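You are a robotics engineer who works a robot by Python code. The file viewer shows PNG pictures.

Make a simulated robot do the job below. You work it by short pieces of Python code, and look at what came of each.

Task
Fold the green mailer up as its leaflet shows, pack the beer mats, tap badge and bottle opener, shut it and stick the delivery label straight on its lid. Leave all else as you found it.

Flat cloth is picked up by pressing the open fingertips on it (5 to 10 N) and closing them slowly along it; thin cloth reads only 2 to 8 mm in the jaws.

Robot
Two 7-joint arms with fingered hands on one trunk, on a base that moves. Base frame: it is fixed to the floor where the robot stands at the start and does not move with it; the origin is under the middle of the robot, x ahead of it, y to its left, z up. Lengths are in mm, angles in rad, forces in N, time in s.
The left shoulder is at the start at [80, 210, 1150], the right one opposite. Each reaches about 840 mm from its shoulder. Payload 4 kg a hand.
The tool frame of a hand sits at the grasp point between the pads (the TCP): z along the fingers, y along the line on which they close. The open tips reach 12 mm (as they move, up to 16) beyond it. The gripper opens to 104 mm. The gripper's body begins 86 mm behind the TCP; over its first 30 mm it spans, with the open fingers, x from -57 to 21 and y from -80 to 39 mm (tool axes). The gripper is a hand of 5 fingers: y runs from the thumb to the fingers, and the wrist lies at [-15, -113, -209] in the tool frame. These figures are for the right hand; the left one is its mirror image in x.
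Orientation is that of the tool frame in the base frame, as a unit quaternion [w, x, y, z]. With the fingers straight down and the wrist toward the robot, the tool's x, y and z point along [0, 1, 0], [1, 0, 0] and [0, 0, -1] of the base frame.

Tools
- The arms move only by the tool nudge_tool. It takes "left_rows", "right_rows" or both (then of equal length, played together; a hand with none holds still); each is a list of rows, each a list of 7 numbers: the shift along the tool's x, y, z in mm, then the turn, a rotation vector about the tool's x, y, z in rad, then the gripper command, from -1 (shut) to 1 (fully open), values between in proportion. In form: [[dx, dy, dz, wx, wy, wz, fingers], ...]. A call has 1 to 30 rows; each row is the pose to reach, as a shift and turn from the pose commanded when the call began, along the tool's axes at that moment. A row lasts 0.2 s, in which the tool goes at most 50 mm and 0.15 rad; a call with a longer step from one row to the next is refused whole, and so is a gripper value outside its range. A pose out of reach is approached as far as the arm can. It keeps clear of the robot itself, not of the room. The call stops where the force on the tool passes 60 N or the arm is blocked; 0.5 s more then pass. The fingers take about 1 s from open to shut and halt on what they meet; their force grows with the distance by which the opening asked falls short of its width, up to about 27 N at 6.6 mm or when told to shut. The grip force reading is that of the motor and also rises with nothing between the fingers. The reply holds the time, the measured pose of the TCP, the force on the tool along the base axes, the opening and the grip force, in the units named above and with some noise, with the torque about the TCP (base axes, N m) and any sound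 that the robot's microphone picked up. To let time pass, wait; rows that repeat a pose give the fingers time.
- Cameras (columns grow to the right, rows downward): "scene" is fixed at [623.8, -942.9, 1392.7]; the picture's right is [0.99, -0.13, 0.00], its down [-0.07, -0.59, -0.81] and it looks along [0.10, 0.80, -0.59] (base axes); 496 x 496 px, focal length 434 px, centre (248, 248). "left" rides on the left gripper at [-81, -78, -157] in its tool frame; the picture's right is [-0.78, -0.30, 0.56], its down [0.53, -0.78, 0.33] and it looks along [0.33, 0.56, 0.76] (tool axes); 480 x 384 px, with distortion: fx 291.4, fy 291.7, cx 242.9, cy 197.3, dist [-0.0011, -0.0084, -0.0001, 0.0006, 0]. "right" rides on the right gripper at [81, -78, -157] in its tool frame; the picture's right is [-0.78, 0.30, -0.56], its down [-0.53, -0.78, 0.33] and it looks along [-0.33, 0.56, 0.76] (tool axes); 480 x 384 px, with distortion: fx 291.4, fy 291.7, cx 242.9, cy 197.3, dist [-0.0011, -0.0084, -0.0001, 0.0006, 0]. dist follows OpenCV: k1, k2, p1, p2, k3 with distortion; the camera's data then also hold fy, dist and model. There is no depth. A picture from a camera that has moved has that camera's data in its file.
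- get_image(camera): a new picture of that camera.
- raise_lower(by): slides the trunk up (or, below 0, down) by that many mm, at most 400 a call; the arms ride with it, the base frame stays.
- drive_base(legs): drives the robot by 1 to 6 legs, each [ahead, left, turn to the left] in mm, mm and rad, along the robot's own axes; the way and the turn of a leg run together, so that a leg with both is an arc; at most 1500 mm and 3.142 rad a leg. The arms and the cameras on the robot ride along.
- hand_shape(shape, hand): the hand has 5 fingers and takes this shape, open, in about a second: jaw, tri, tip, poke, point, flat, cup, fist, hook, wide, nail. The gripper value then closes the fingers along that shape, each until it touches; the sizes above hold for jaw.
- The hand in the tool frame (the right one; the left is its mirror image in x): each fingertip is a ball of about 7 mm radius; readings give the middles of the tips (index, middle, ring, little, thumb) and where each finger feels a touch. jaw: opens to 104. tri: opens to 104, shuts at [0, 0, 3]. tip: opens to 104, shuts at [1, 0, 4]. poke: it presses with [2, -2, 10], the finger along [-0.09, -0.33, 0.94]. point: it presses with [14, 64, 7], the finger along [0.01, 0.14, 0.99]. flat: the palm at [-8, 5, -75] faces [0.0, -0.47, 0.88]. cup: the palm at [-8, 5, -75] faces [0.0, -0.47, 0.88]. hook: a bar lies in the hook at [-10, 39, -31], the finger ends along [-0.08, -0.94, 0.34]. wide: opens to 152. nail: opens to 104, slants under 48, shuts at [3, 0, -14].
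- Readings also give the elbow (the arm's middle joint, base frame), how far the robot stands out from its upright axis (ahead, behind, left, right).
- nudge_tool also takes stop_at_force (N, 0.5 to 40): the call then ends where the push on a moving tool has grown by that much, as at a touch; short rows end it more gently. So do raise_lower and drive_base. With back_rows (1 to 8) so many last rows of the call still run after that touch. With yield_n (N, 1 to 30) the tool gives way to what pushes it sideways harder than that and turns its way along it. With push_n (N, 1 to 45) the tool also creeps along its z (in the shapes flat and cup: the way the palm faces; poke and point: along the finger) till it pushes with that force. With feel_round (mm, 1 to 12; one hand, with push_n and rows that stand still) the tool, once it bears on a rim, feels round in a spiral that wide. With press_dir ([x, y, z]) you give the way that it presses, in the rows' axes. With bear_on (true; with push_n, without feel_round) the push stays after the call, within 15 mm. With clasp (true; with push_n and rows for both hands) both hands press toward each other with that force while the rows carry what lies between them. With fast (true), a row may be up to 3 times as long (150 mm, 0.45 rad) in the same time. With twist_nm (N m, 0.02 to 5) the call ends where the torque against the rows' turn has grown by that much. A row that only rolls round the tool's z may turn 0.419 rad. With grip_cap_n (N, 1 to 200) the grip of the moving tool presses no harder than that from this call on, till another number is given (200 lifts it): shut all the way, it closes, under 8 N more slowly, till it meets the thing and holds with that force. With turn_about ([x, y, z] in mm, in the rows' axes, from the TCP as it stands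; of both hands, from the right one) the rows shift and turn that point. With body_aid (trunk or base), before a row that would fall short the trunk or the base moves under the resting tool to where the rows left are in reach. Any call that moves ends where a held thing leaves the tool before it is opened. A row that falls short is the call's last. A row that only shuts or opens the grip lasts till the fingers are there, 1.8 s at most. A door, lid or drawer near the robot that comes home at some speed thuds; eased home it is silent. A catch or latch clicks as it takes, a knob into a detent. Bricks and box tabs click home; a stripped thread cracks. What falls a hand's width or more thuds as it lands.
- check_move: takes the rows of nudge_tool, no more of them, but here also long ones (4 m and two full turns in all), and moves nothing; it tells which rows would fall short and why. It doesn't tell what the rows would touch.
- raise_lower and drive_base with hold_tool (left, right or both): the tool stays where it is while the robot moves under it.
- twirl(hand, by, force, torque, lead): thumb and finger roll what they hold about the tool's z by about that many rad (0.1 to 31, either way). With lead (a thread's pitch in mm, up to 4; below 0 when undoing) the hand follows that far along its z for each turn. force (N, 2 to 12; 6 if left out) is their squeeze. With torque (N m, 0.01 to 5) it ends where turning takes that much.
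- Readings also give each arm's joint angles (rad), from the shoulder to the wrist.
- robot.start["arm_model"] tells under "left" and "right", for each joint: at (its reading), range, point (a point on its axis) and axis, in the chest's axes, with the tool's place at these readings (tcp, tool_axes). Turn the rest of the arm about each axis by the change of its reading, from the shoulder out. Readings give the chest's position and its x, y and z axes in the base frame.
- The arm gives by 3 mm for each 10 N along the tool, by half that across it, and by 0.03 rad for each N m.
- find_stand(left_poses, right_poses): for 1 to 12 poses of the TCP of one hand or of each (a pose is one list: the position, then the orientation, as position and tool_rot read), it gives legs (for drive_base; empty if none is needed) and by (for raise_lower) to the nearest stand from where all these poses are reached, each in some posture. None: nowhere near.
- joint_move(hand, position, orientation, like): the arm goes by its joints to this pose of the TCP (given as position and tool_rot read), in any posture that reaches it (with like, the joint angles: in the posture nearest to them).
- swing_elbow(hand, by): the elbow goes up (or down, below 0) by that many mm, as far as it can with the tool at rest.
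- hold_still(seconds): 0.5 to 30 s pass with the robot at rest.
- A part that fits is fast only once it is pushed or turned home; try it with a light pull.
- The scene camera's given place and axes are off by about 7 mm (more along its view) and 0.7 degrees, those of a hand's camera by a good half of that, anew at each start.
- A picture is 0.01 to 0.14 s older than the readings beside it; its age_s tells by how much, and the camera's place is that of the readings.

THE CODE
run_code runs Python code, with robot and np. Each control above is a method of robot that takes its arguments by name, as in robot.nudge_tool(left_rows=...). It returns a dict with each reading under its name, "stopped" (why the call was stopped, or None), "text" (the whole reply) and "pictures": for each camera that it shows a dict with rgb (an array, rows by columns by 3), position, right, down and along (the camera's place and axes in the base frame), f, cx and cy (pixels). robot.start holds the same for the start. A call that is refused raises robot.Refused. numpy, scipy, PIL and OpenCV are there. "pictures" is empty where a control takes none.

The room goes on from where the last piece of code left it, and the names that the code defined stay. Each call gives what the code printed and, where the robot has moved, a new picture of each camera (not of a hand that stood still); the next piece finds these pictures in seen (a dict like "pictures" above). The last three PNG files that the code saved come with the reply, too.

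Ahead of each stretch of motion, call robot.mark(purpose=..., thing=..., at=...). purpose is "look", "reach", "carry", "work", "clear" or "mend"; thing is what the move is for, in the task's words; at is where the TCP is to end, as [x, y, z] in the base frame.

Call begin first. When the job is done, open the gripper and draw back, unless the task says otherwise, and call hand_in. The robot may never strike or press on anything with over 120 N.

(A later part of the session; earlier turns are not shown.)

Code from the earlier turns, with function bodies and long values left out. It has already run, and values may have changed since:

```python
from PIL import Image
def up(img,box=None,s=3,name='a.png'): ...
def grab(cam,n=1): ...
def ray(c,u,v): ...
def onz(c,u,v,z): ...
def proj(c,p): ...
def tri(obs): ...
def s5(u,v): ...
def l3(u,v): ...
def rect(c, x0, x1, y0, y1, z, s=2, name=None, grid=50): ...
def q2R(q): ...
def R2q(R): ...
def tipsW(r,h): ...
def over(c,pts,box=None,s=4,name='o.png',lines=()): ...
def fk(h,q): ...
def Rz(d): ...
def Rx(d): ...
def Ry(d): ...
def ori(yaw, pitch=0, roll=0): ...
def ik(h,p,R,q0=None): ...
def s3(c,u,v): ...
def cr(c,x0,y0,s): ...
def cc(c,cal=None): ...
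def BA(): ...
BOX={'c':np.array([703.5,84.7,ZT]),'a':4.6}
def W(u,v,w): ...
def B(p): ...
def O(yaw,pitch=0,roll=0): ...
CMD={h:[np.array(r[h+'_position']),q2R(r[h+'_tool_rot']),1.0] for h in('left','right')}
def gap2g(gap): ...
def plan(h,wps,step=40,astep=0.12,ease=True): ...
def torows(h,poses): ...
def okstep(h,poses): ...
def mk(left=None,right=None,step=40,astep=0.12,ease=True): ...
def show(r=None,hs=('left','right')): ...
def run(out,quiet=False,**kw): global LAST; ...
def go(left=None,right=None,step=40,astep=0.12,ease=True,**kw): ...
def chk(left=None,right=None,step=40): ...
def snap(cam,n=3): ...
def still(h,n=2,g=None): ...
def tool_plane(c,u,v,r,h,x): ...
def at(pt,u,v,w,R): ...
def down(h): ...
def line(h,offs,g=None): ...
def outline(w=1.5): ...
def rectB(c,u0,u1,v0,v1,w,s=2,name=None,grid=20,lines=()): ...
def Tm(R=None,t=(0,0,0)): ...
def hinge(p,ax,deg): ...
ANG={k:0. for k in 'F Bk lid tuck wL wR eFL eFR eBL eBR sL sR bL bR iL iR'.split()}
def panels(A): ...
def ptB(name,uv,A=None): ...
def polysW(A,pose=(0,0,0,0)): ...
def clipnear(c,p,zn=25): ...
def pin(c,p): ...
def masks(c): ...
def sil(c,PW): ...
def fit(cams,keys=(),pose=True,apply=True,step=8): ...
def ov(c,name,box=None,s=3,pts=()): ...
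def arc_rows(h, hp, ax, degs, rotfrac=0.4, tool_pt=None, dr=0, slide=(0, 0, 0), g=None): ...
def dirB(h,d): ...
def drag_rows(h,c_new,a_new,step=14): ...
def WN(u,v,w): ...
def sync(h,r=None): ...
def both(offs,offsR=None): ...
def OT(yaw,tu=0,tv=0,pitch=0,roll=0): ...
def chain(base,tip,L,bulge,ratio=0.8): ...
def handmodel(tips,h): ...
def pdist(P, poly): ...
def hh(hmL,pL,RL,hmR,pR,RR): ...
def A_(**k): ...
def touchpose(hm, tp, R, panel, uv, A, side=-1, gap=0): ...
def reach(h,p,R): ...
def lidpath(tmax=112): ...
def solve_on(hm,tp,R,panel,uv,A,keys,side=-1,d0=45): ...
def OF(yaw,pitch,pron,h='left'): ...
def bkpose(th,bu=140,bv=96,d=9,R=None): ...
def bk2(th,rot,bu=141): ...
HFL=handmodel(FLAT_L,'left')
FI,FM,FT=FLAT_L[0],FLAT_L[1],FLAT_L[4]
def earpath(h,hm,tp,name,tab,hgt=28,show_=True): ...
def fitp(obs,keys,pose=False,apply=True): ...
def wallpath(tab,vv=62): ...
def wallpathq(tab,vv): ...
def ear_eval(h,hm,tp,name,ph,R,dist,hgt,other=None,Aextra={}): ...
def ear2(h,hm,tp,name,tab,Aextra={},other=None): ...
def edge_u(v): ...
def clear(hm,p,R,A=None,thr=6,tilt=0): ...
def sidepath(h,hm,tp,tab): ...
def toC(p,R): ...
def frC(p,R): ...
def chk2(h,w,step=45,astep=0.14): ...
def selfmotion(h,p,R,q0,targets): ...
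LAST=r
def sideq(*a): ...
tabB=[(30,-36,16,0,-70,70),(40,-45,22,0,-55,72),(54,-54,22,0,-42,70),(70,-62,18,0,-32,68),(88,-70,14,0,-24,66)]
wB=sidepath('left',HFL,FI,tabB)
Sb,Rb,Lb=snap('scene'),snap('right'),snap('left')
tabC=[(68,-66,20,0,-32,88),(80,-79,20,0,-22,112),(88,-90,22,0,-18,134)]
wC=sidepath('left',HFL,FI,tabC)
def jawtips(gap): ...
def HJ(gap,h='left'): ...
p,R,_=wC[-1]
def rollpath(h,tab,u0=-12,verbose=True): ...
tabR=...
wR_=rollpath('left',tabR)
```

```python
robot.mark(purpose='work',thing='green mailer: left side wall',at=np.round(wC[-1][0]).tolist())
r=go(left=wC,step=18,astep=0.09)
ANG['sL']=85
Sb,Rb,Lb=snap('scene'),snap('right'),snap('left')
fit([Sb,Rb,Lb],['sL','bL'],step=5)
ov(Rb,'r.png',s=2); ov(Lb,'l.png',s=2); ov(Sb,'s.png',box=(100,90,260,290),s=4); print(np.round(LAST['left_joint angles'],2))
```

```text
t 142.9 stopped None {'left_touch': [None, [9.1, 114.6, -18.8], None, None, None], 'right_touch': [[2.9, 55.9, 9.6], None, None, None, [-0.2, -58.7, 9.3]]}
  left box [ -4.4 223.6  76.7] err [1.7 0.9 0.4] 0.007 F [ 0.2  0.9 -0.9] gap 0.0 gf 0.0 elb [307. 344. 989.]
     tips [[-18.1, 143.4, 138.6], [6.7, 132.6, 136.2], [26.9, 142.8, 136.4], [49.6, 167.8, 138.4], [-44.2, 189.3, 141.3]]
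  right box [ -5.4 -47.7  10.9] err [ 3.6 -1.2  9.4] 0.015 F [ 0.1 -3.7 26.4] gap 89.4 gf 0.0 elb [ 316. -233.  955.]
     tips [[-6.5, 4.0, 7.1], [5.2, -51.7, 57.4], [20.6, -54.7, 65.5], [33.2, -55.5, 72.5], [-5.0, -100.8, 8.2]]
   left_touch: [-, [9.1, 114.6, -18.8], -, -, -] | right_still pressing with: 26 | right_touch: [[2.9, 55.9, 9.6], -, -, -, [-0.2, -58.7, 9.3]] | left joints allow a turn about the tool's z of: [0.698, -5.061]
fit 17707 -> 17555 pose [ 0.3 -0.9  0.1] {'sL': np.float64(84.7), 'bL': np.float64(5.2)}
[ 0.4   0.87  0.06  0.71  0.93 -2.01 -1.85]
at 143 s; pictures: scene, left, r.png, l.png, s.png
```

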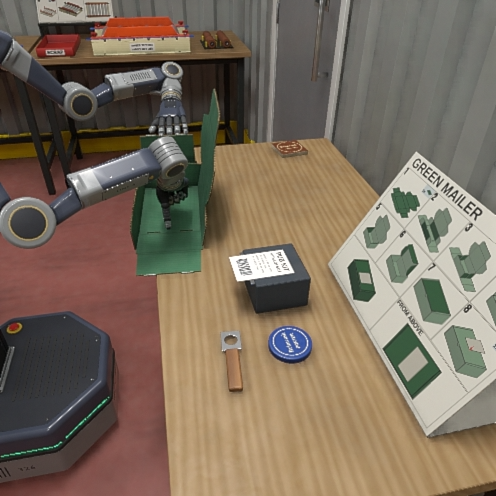

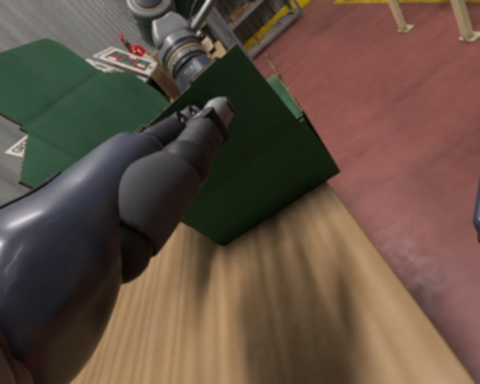

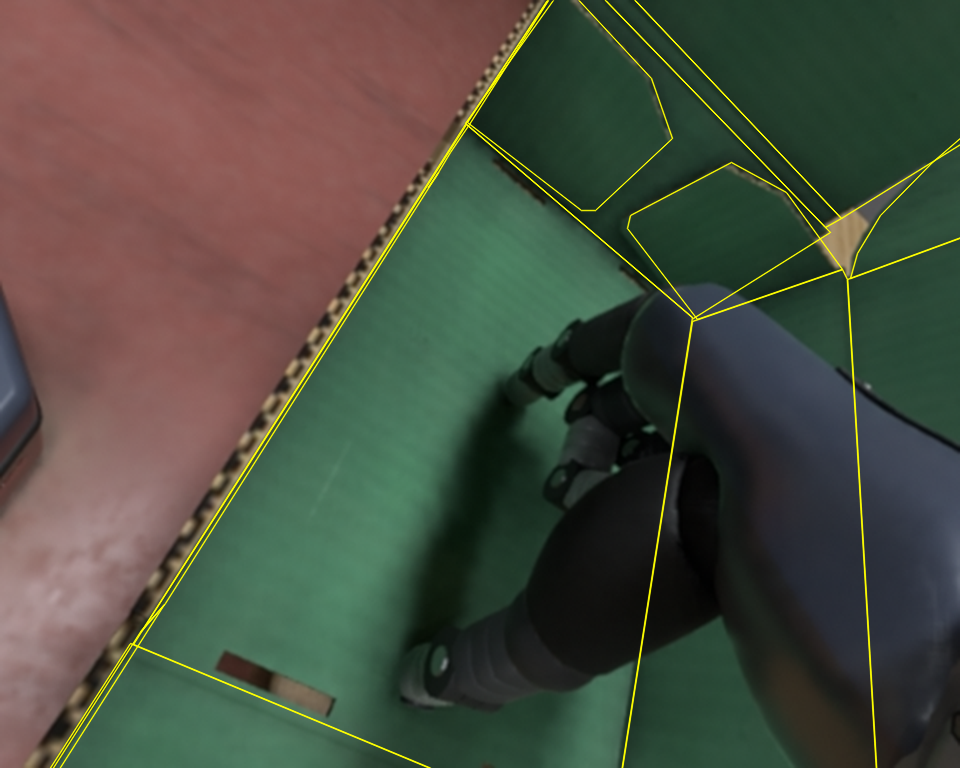

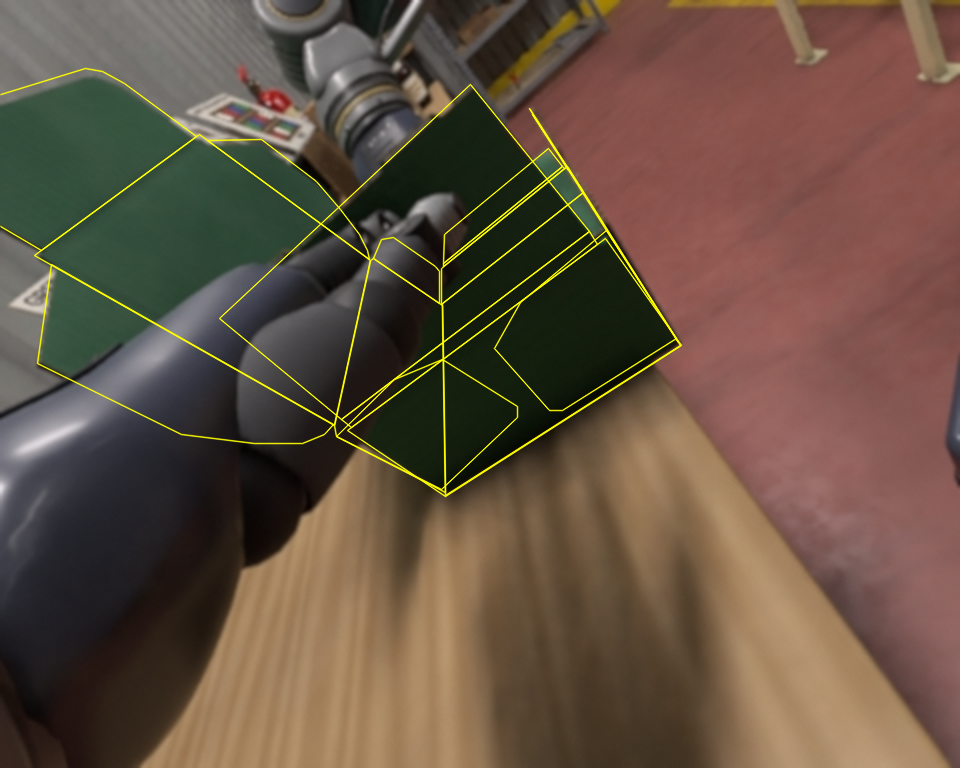

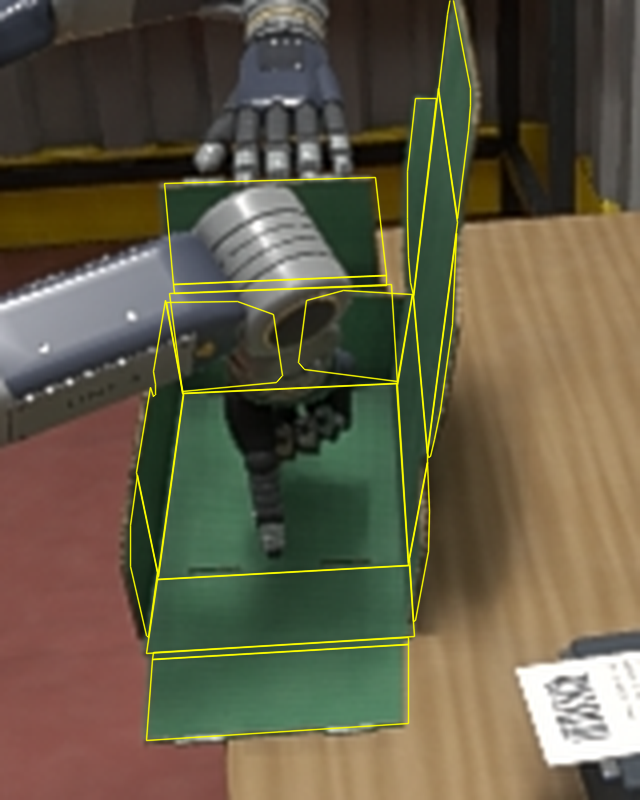

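```python
tabR=[(88,3,130,125,22,75),(90,25,108,124,22,66),(90,48,87,117,22,62),(90,70,71,104,22,60),(90,92,62,87,22,58),(90,115,60,64,15,57),(90,137,69,45,7,46),(90,160,86,31,2,29),(90,178,101,25,0,12)]
wR_=rollpath('left',tabR)
robot.mark(purpose='work',thing='green mailer: left inner wall',at=np.round(wR_[-1][0]).tolist())
r=robot.hand_shape(shape='jaw',hand='left'); LAST=r; CMD['left'][2]=1.0; show(hs=('left',))
assert not r['stopped']
print(chk2('left',wR_))
r=go(left=wR_[:5],step=16,astep=0.09)
ANG.update(sL=90,bL=55,iL=37)
Sb,Rb,Lb=snap('scene'),snap('right'),snap('left')
fit([Sb,Rb,Lb],['sL','bL','iL'],step=5)
ov(Rb,'r.png',s=2); ov(Lb,'l.png',s=2); ov(Sb,'s.png',box=(100,90,260,290),s=4); print(np.round(LAST['left_joint angles'],2))
```

```text
3 thumb [-12. 214.  92.] {'iL': ('middleM', -1.5, '-')} (0, np.float64(0.23), [267.0, 400.0, 991.0])
25 thumb [-12. 184.  95.] {'iL': ('middle', 0.3, '-')} (0, np.float64(0.27), [266.0, 393.0, 986.0])
48 thumb [-12. 159.  89.] {'iL': ('middle', -2.2, '-')} (0, np.float64(0.28), [267.0, 374.0, 974.0])
70 thumb [-12. 141.  77.] {'iL': ('middle', -2.6, '-')} (0, np.float64(0.25), [268.0, 345.0, 961.0])
92 thumb [-12. 130.  61.] {'eFL': ('thumb', 2.7, '-'), 'sL': ('thumb', 2.1, '-'), 'iL': ('middle', -0.6, '-')} (0, np.float64(0.3), [265.0, 343.0, 958.0])
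115 thumb [-12. 130.  46.] {'eFL': ('thumb', 2.5, '-'), 'sL': ('thumb', 1.8, '-'), 'iL': ('middle', -0.6, '-')} (0, np.float64(0.34), [264.0, 343.0, 958.0])
137 thumb [-12. 130.  39.] {'eFL': ('thumb', 2.3, '-'), 'sL': ('thumb', 1.7, '-'), 'iL': ('middle', -0.2, '-')} (0, np.float64(0.44), [267.0, 366.0, 970.0])
160 thumb [-12. 130.  30.] {'eFL': ('thumb', 2.7, '-'), 'sL': ('thumb', 2.0, '-'), 'iL': ('middle', -1.0, '-')} (0, np.float64(0.38), [267.0, 347.0, 961.0])
178 thumb [-12. 128.  26.] {'eBL': ('ring', 7.2, '+'), 'eFL': ('thumb', 0.7, '-'), 'sL': ('thumb', 0.0, '-'), 'iL': ('middle', -0.9, '-')} (0, np.float64(0.42), [268.0, 360.0, 967.0])
t 143.8 stopped None {'left_touch': [None, [10.7, 74.8, -11.8], None, None, None], 'right_touch': [[2.7, 56.9, 9.6], None, None, None, [0.7, -58.4, 8.9]]}
  left box [ -4.3 224.   76.5] err [1.8 0.4 0.2] 0.007 F [-0.   0.9 -0.8] gap 98.0 gf 0.1 elb [307. 344. 989.]
     tips [[-11.6, 168.3, 97.4], [7.2, 165.5, 97.2], [23.1, 162.7, 103.9], [41.2, 176.2, 118.7], [-12.3, 270.9, 53.0]]
   left_touch: [-, [10.7, 74.8, -11.8], -, -, -] | right_still pressing with: 26 | right_touch: [[2.7, 56.9, 9.6], -, -, -, [0.7, -58.4, 8.9]]
(8, 'every row is in reach')
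t 146.6 stopped None {'left_touch': [None, [10.2, 37.1, 11.6], None, None, None], 'right_touch': [[3.0, 57.2, 10.0], None, None, None, [-0.1, -58.5, 8.5]]}
  left box [-10.7  98.1  77.1] err [1.3 1.1 0.5] 0.011 F [-1.1  1.3  2.4] gap 59.2 gf 0.0 elb [267. 326. 953.]
     tips [[-16.2, 62.6, 88.3], [0.4, 62.1, 88.3], [16.6, 63.1, 91.8], [31.8, 66.2, 103.2], [-10.7, 131.5, 60.7]]
  right box [ -5.7 -46.8  10.8] err [ 3.6 -1.3  9.3] 0.009 F [-0.8 -3.3 26. ] gap 88.2 gf 0.1 elb [ 317. -229.  959.]
     tips [[-6.0, 5.3, 6.8], [4.8, -50.8, 57.4], [20.2, -53.7, 65.5], [32.8, -54.3, 72.5], [-5.1, -99.7, 8.1]]
   left_touch: [-, [10.2, 37.1, 11.6], -, -, -] | right_still pressing with: 26 | right_touch: [[3.0, 57.2, 10.0], -, -, -, [-0.1, -58.5, 8.5]] | left joints allow a turn about the tool's z of: [1.571, -2.967]
fit 20735 -> 19515 pose [-0.9 -3.1 -0.3] {'sL': np.float64(88.8), 'bL': np.float64(62.1), 'iL': np.float64(42.9)}
[ 0.34  0.68 -0.3   1.05  1.24 -1.78 -1.54]
at 147 s; pictures: scene, left, r.png, l.png, s.png
```

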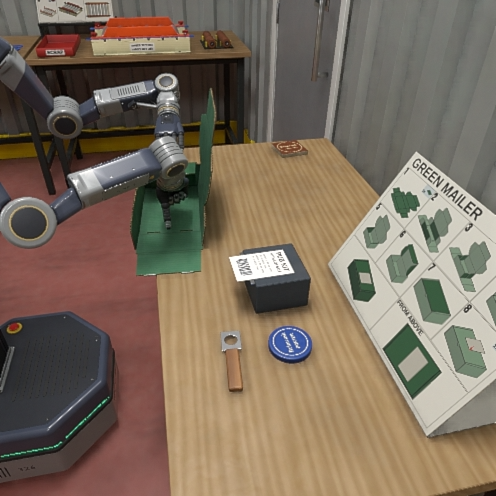

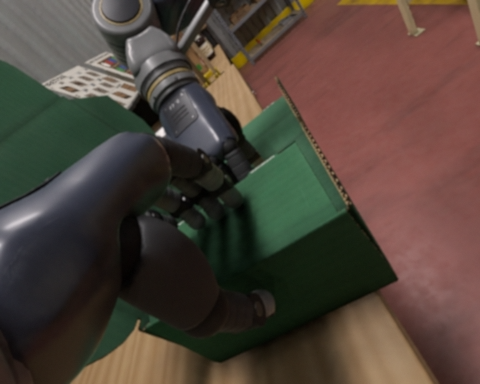

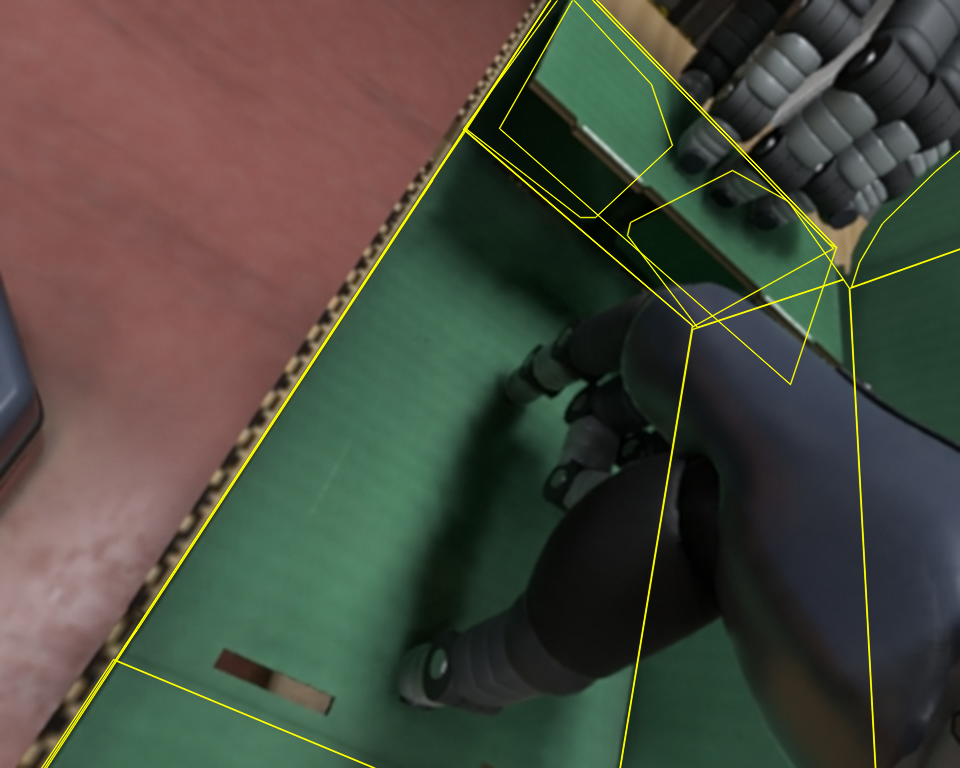

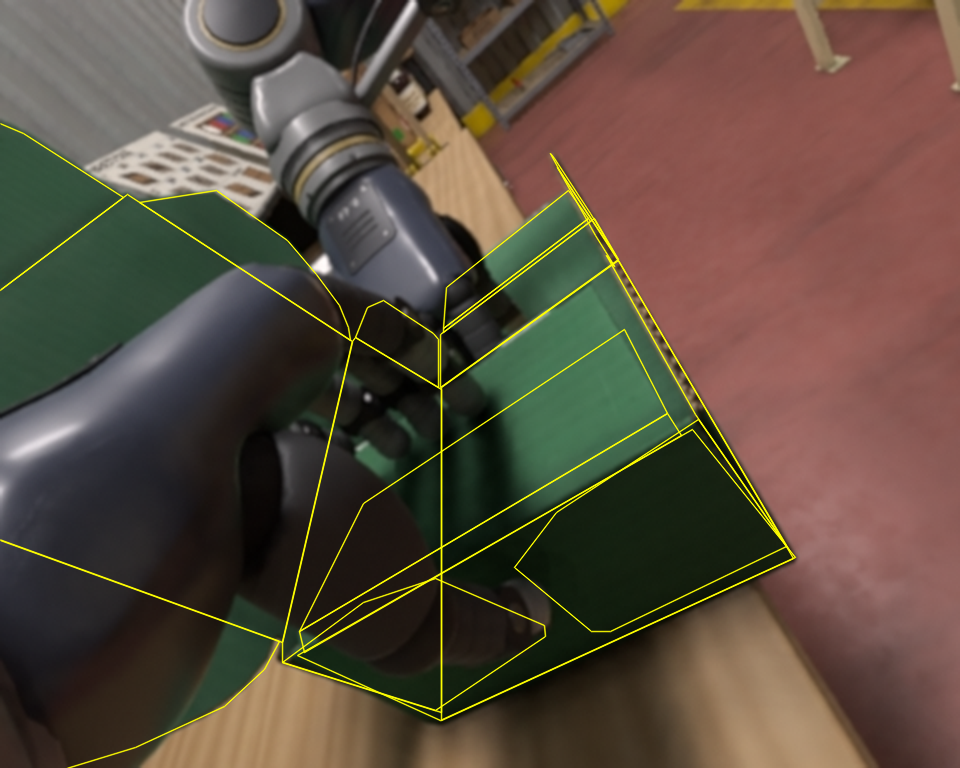

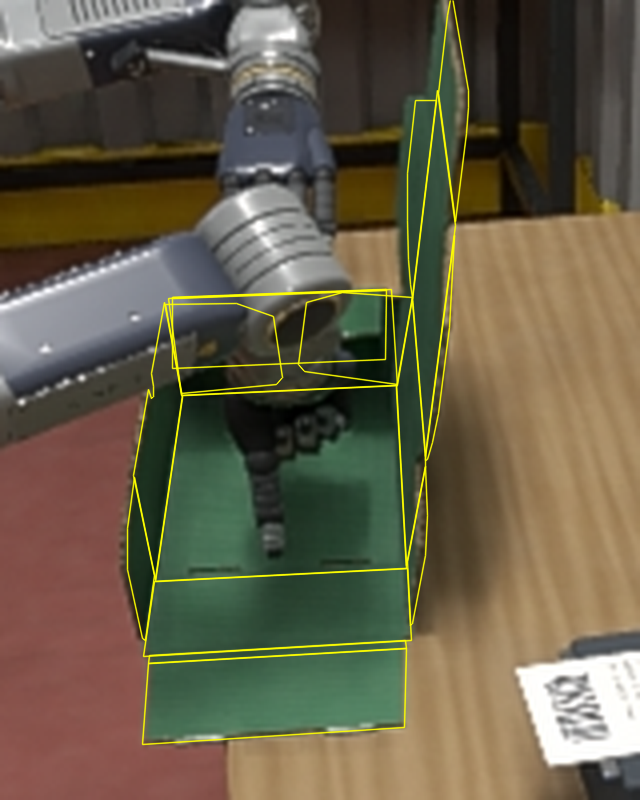

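```python
ANG.update(sL=89,bL=55,iL=33,Bk=81)
fit([Sb,Rb,Lb],['Bk','sL','F'],step=4)
ov(Rb,'r.png',s=2); ov(Lb,'l.png',s=2); print(BOX); show()
```

```text
fit 18864 -> 18248 pose [0.4 0.4 0.2] {'Bk': np.float64(80.3), 'sL': np.float64(90.5), 'F': np.float64(88.2)}
{'c': array([556.07082469,  81.05984385, 782.        ]), 'a': np.float64(-0.15250322059923488)}
t 146.6 stopped None {'left_touch': [None, [10.2, 37.1, 11.6], None, None, None], 'right_touch': [[3.0, 57.2, 10.0], None, None, None, [-0.1, -58.5, 8.5]]}
  left box [-10.2 100.8  77.1] err [1.3 1.1 0.5] 0.011 F [-1.1  1.3  2.4] gap 59.2 gf 0.0 elb [267. 326. 953.]
     tips [[-15.8, 65.3, 88.3], [0.8, 64.8, 88.3], [17.0, 65.9, 91.8], [32.3, 69.0, 103.2], [-10.3, 134.2, 60.7]]
  right box [ -5.2 -44.1  10.8] err [ 3.6 -1.3  9.3] 0.009 F [-0.8 -3.3 26. ] gap 88.2 gf 0.1 elb [ 317. -229.  959.]
     tips [[-5.5, 8.0, 6.8], [5.3, -48.0, 57.4], [20.8, -50.9, 65.5], [33.4, -51.5, 72.5], [-4.5, -97.0, 8.1]]
   left_touch: [-, [10.2, 37.1, 11.6], -, -, -] | right_still pressing with: 26 | right_touch: [[3.0, 57.2, 10.0], -, -, -, [-0.1, -58.5, 8.5]] | left joints allow a turn about the tool's z of: [1.571, -2.967]
at 147 s; pictures: r.png, l.png
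```

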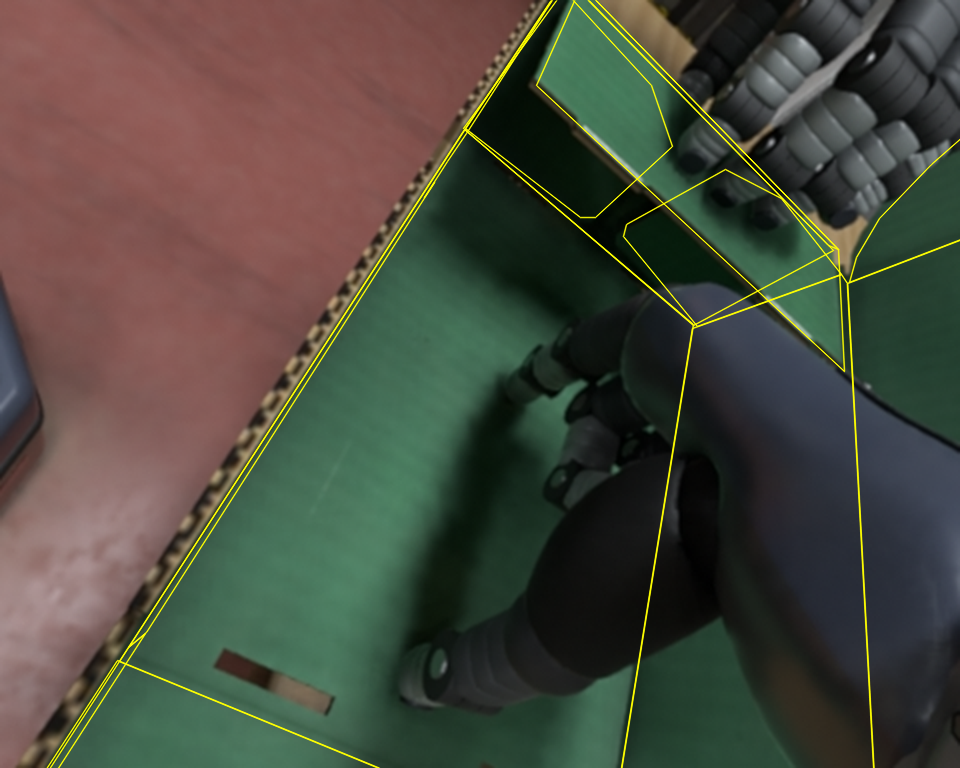

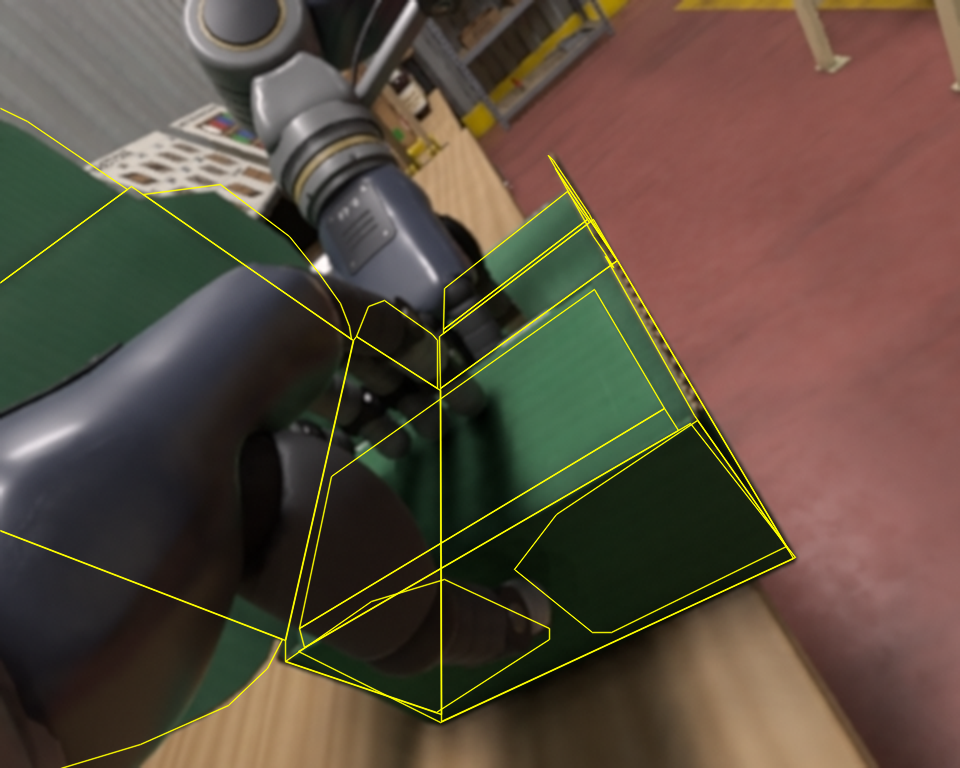

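```python
BOX['c']=W(0,1,0)
wR_=rollpath('left',tabR,verbose=False)
r=go(left=wR_[5:8],step=11,astep=0.08)
ANG.update(sL=90,bL=90,iL=68)
Sb,Rb,Lb=snap('scene'),snap('right'),snap('left')
ov(Rb,'r.png',s=2); ov(Lb,'l.png',s=2); print(np.round(LAST['left_joint angles'],2))
```

```text
resync left [ 1.1 -6.   5. ]
t 148.3 stopped stopped in row 6 (left hand): the held thing left the tool; the commanded pose is now the measured one {'left_touch': [[-4.9, 21.6, 7.0], [11.1, 22.0, 6.9], None, None, [0.1, -17.1, 3.4]], 'right_touch': [[0.0, 51.3, 9.3], None, None, None, [-0.1, -58.3, 9.2]]}
  left box [-10.8 101.9  38.7] err [0.1 0.1 0.6] 0.0 F [0.7 0.3 1.9] gap 38.2 gf 6.6 elb [268. 316. 950.]
     tips [[-15.4, 74.9, 36.5], [0.6, 74.3, 36.7], [16.7, 75.1, 40.4], [32.2, 77.7, 52.7], [-10.7, 125.6, 33.9]]
  right box [ -7.  -43.5  10.3] err [1.8 0.3 8.8] 0.003 F [-1.3 -1.3 25.2] gap 92.2 gf 0.1 elb [ 315. -231.  956.]
     tips [[-8.3, 7.4, 5.1], [3.6, -47.3, 56.8], [19.1, -50.1, 64.9], [31.7, -50.6, 71.9], [-6.0, -96.4, 7.7]]
   left_touch: [[-4.9, 21.6, 7.0], [11.1, 22.0, 6.9], -, -, [0.1, -17.1, 3.4]] | right_still pressing with: 26 | right_touch: [[0.0, 51.3, 9.3], -, -, -, [-0.1, -58.3, 9.2]] | left joints allow a turn about the tool's z of: [1.745, -4.712] | stopped in row 6 (left hand): the held thing left the tool; the commanded pose is now the measured one
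[ 0.31  0.66 -0.42  1.14  0.99 -1.7  -1.46]
at 149 s; pictures: scene, right, left, r.png, l.png
```

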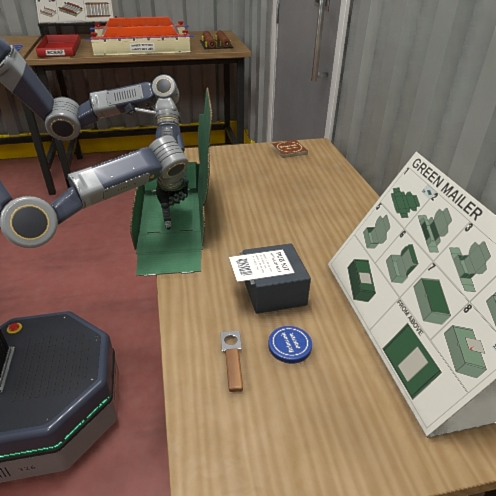

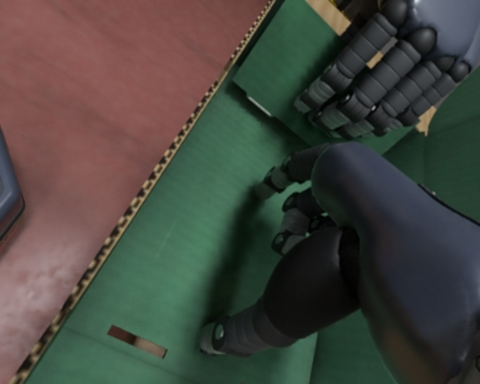

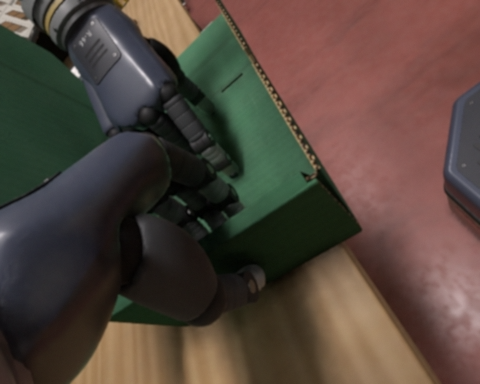

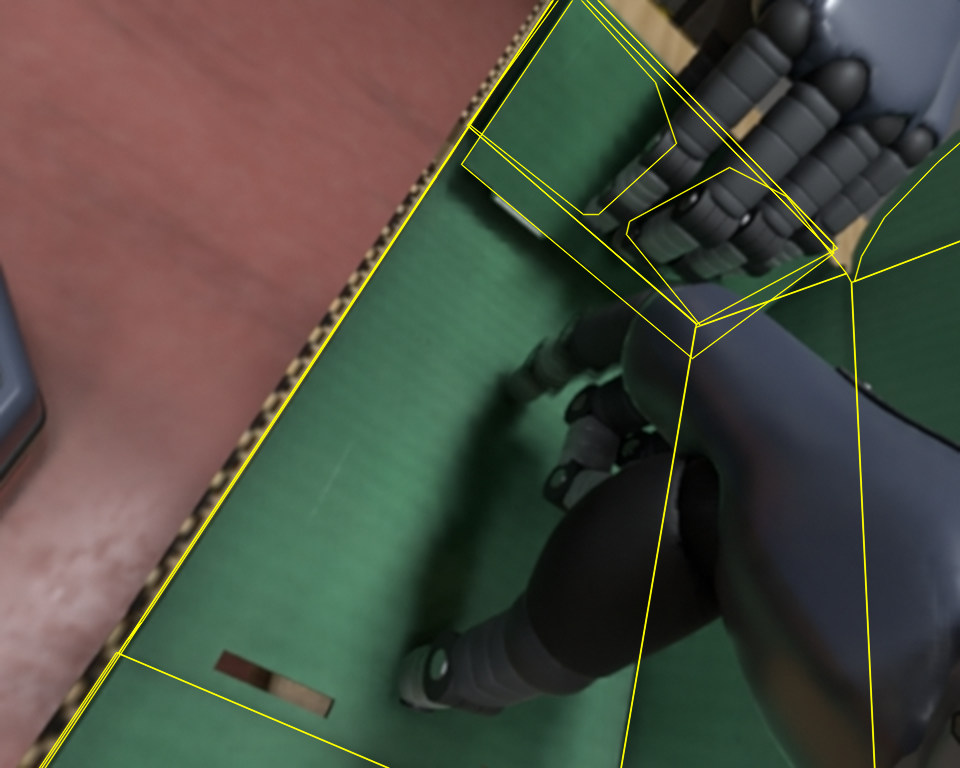

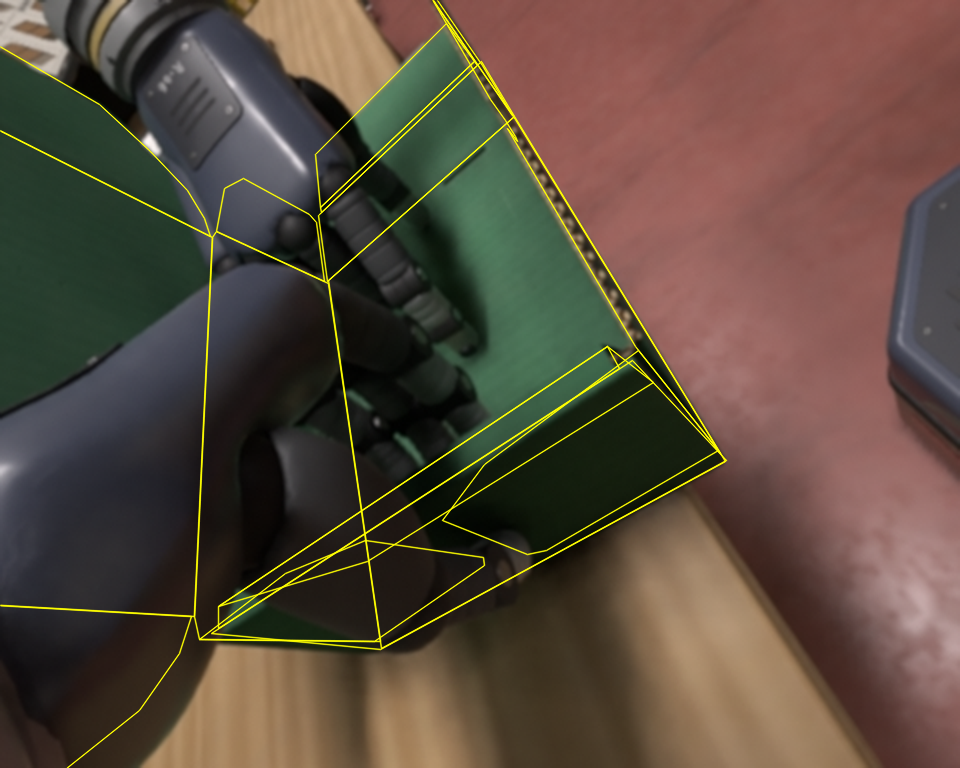

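```python
CMD['left'][2]=gap2g(38)
w=[(W(-11,107,32),O(-90,2),gap2g(24)),(W(-11,113.5,28),O(-90,0),gap2g(6)),(W(-11,114,28),O(-90,0),-1.0)]
r=go(left=w,step=6,astep=0.08)
print(r['text'])
Sb,Rb,Lb=snap('scene'),snap('right'),snap('left')
ANG.update(sL=90,bL=90,iL=90)
ov(Rb,'r.png',s=2); ov(Lb,'l.png',s=2)
```

```text
resync left [-0.5 -0.8  8. ]
t 150.6 stopped None {'left_touch': [[-6.2, 14.3, 3.4], [10.9, 15.0, 5.9], [26.4, 12.5, 1.5], None, [-1.8, -6.9, 1.2]], 'right_touch': [[2.0, 56.1, 8.4], None, None, None, [0.8, -57.7, 9.4]]}
  left box [-11.5 113.2  36. ] err [-0.1 -0.2  2.5] 0.0 F [-0.4 -1.4  8.5] gap 22.7 gf 25.1 elb [266. 317. 952.]
     tips [[-17.8, 95.1, 32.7], [-0.5, 94.0, 33.0], [15.7, 94.2, 36.5], [31.2, 96.6, 49.0], [-11.5, 123.7, 34.9]]
  right box [ -7.2 -44.8   9.5] err [ 1.6 -1.   8. ] 0.006 F [-0.5 -0.1 25.2] gap 91.0 gf 0.2 elb [ 317. -230.  960.]
     tips [[-8.7, 7.7, 5.4], [3.3, -48.4, 56.1], [18.8, -51.1, 64.2], [31.4, -51.6, 71.2], [-6.3, -96.5, 6.7]]
   left_touch: [[-6.2, 14.3, 3.4], [10.9, 15.0, 5.9], [26.4, 12.5, 1.5], -, [-1.8, -6.9, 1.2]] | right_still pressing with: 26 | right_touch: [[2.0, 56.1, 8.4], -, -, -, [0.8, -57.7, 9.4]] | left joints allow a turn about the tool's z of: [1.745, -4.538]
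t: 150.6
left_position: [544.9, 195.3, 818.0]
left_tool_rot: [0.003, 1.0, -0.004, 0.003]
left_force: [-0.4, -1.4, 8.5]
left_torque: [-0.13, 0.0, -0.02]
left_finger_gap: 22.7
left_grasp_force: 25.1
left_shape: jaw
left_fingertips: [[-6.2, 18.1, 3.4], [11.1, 19.1, 3.2], [27.3, 18.9, -0.2], [42.8, 16.5, -12.6], [-0.1, -10.5, 1.0]]
left_touch: [[-6.2, 14.3, 3.4], [10.9, 15.0, 5.9], [26.4, 12.5, 1.5], -, [-1.8, -6.9, 1.2]]
left_joint angles: [0.318, 0.668, -0.45, 1.143, 0.939, -1.707, -1.454]
left_elbow: [265.5, 317.0, 952.3]
right_position: [548.8, 37.3, 791.5]
right_tool_rot: [-0.012, -0.009, 1.0, -0.002]
right_force: [-0.5, -0.1, 25.2]
right_still pressing with: 26
right_torque: [-0.42, 0.04, -0.14]
right_finger_gap: 91.0
right_grasp_force: 0.2
right_shape: nail
right_fingertips: [[0.4, 52.5, 3.9], [-9.3, -4.0, -46.8], [-24.5, -7.1, -55.3], [-36.9, -7.9, -62.6], [0.1, -51.7, 3.0]]
right_touch: [[2.0, 56.1, 8.4], -, -, -, [0.8, -57.7, 9.4]]
right_joint angles: [0.323, 0.686, -0.843, 1.173, 1.072, -1.372, -1.096]
right_elbow: [317.0, -229.8, 959.5]
left joints allow a turn about the tool's z of: [1.745, -4.538]
trunk travel left (down, up): [-573.0, 267.0]
robot x, y, heading: [49.7, 32.3, 0.081]
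stands out: [572.0, 270.0, 329.0, 353.0]
chest position: [50.9, 30.3, 1198.1]
chest axes: [[0.9968, 0.0794, 0.0007], [-0.0794, 0.9968, 0.0002], [-0.0007, -0.0002, 1.0]]
at 151 s; pictures: scene, right, left, r.png, l.png
```

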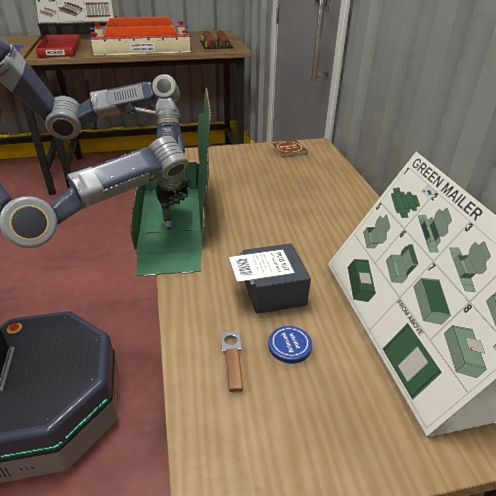

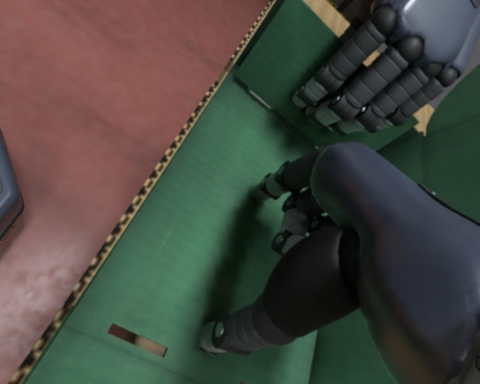

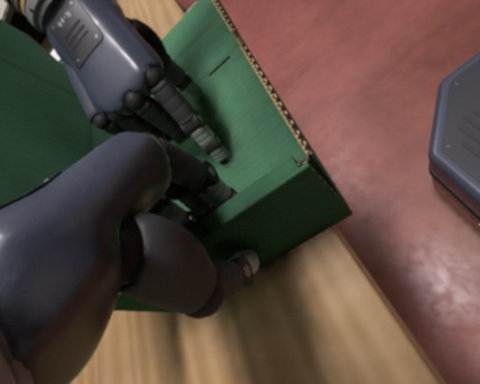

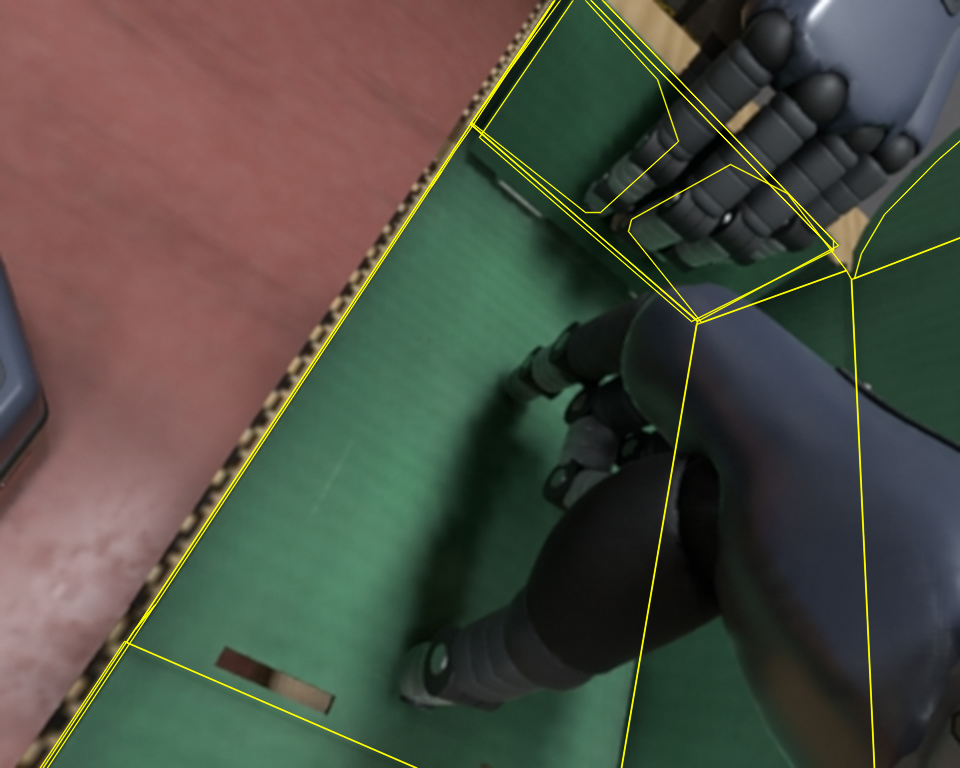

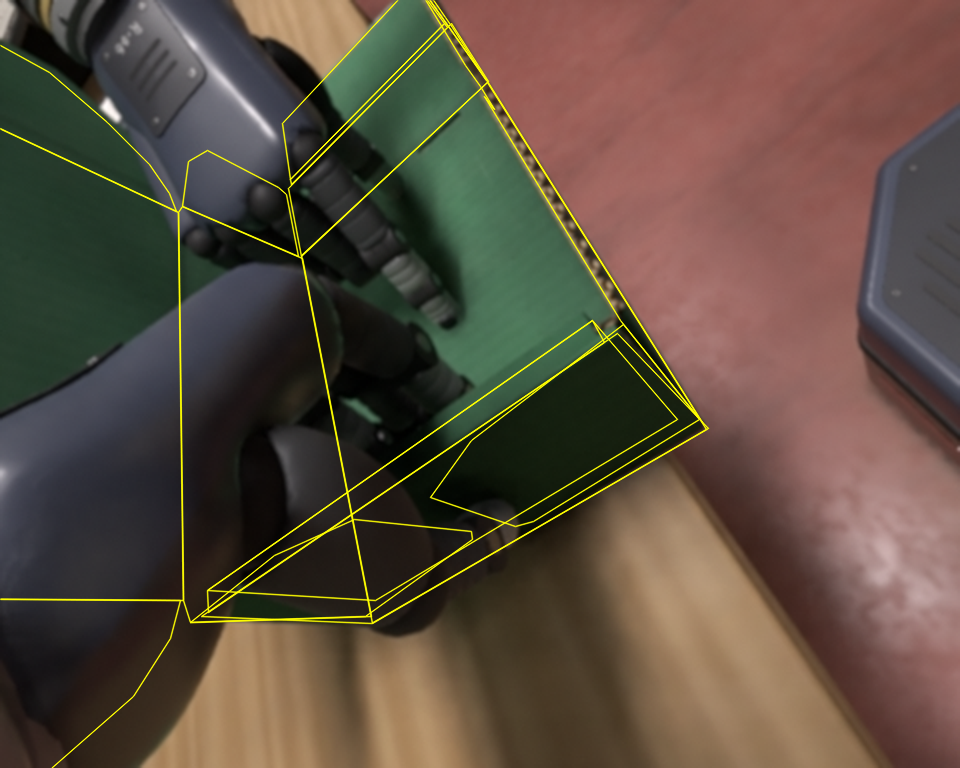

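```python
def crop(c,name,box,s=5,gamma=1.0):
    a=np.clip(c['rgb'],0,255)/255.; a=a**gamma
    im=Image.fromarray((a*255).astype(np.uint8)).crop(box); im.resize((im.width*s,im.height*s),Image.LANCZOS).save(name)
R8=snap('right',8); L8=snap('left',8)
crop(R8,'r.png',(210,0,370,170),6,0.6); crop(L8,'l.png',(200,120,370,290),6,0.6)
```

```text
at 151 s; pictures: r.png, l.png
```

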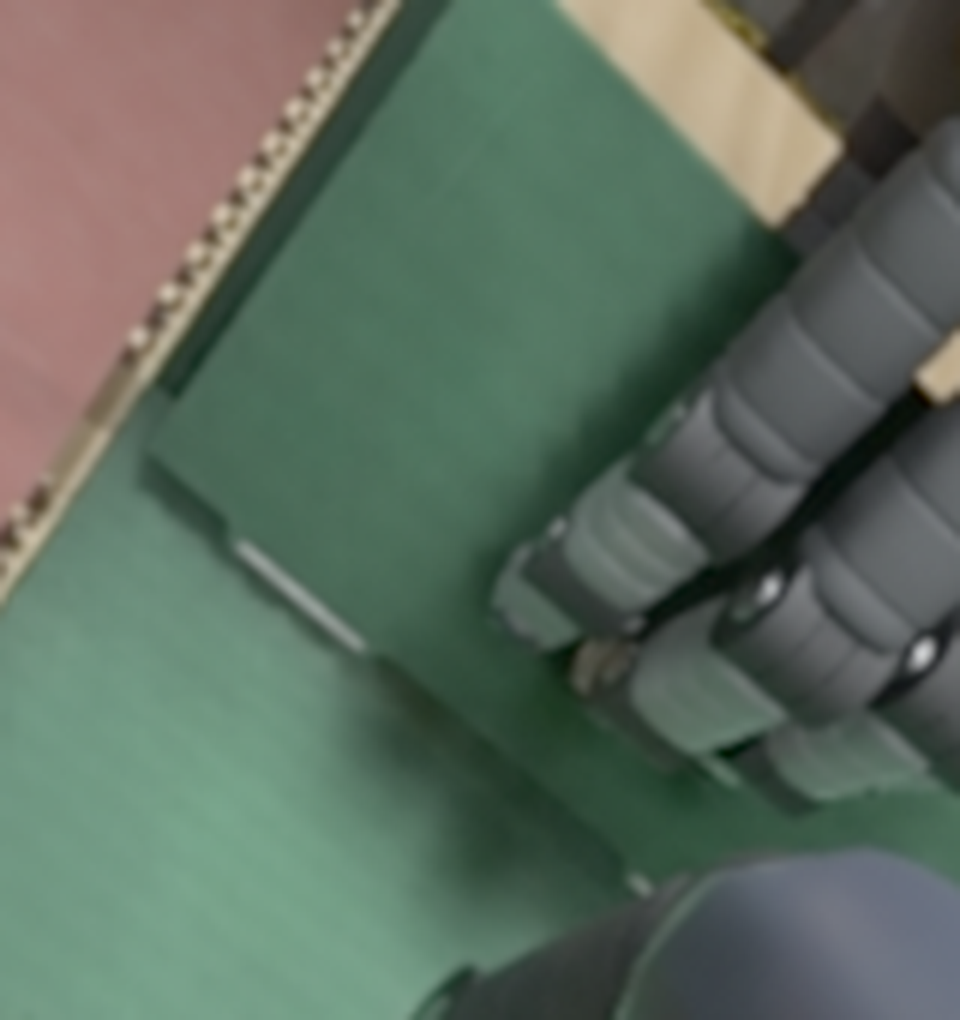

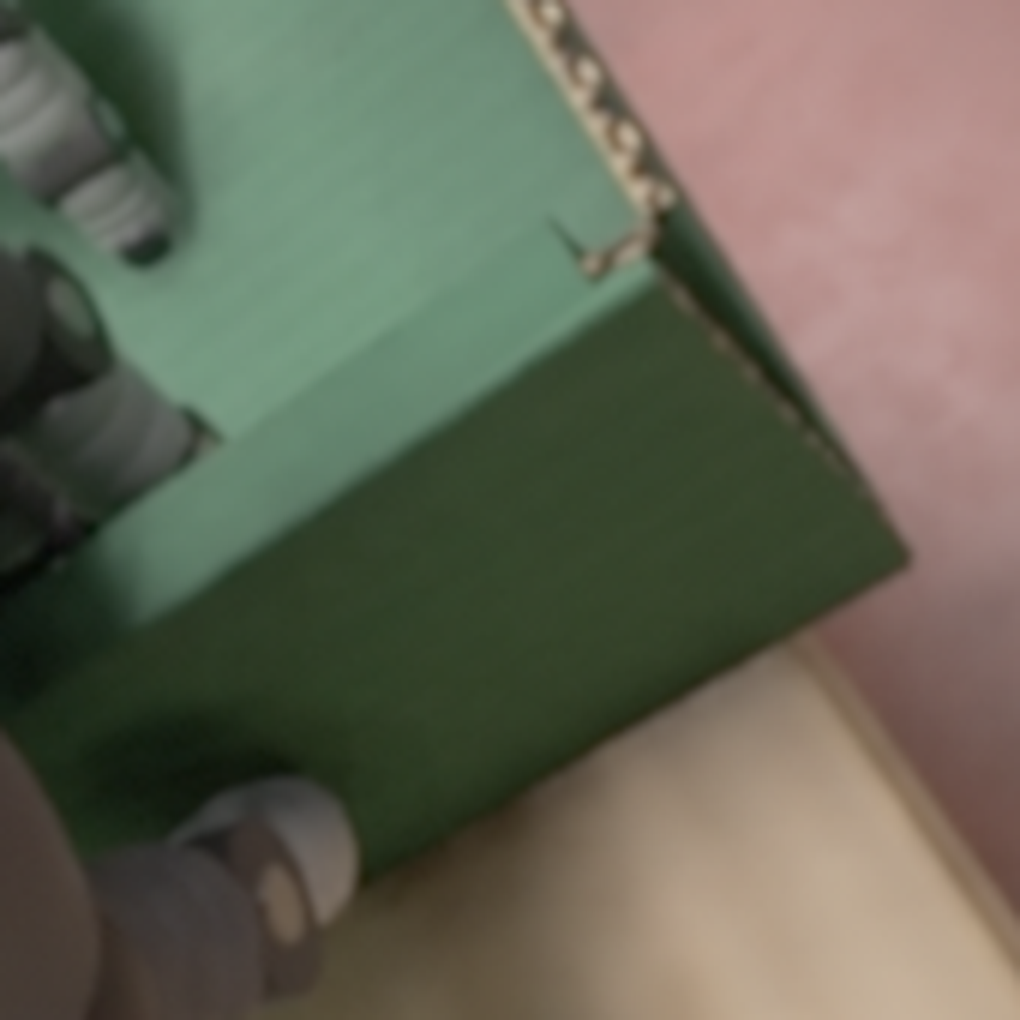

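```python
w=[(W(-11.5,114.5,38.5),O(-90,8),-1.0)]
r=go(left=w,step=2,astep=0.04)
print(r['text'][-600:])
Sb,Rb,Lb=snap('scene'),snap('right'),snap('left')
crop(Rb,'r.png',(210,0,370,170),5,0.6)
```

```text
t 152.1 stopped None {'left_touch': [[-6.3, 14.6, 4.1], [11.1, 12.6, 3.9], [26.7, 12.6, 1.2], [41.6, 12.0, -10.9], [0.5, -5.3, 0.2]], 'right_touch': [[1.8, 58.2, 8.9], None, None, None, [1.4, -58.3, 9.1]]}
  left box [-11.9 114.7  35.1] err [-0.4  0.2 -3.4] 0.013 F [ 0.3 -3.4  0.5] gap 19.6 gf 27.1 elb [266. 322. 949.]
     tips [[-17.8, 96.2, 33.0], [-1.1, 96.3, 33.7], [15.4, 95.9, 37.6], [30.4, 100.3, 49.4], [-11.9, 124.6, 33.7]]
  right box [ -7.3 -44.5   9.5] err [ 1.5 -0.7  8. ] 0.006 F [-0.3 -0.7 25.4] gap 88.9 gf 0.0 elb [ 317. -230.  960.]
     tips [[-8.3, 8.2, 6.7], [3.4, -48.0, 56.1], [18.9, -50.7, 64.2], [31.5, -51.1, 71.1], [-4.9, -97.2, 6.5]]
   left_touch: [[-6.3, 14.6, 4.1], [11.1, 12.6, 3.9], [26.7, 12.6, 1.2], [41.6, 12.0, -10.9], [0.5, -5.3, 0.2]] | right_still pressing with: 26 | right_touch: [[1.8, 58.2, 8.9], -, -, -, [1.4, -58.3, 9.1]] | left joints allow a turn about the tool's z of: [1.745, -3.142]
rtips: [[-0.4, 52.7, 2.6], [-9.3, -4.0, -46.8], [-24.5, -7.1, -55.3], [-36.9, -7.9, -62.6], [-1.0, -52.8, 3.2]]
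right_touch: [[1.8, 58.2, 8.9], -, -, -, [1.4, -58.3, 9.1]]
right_joint angles: [0.323, 0.684, -0.843, 1.175, 1.073, -1.375, -1.098]
right_elbow: [317.0, -229.8, 959.5]
left joints allow a turn about the tool's z of: [1.745, -3.142]
trunk travel left (down, up): [-573.0, 267.0]
robot x, y, heading: [49.7, 32.4, 0.081]
stands out: [574.0, 270.0, 329.0, 354.0]
chest position: [50.8, 30.9, 1197.1]
chest axes: [[0.9968, 0.0794, -0.0004], [-0.0794, 0.9968, 0.0003], [0.0004, -0.0002, 1.0]]
at 152 s; pictures: scene, left, r.png
```

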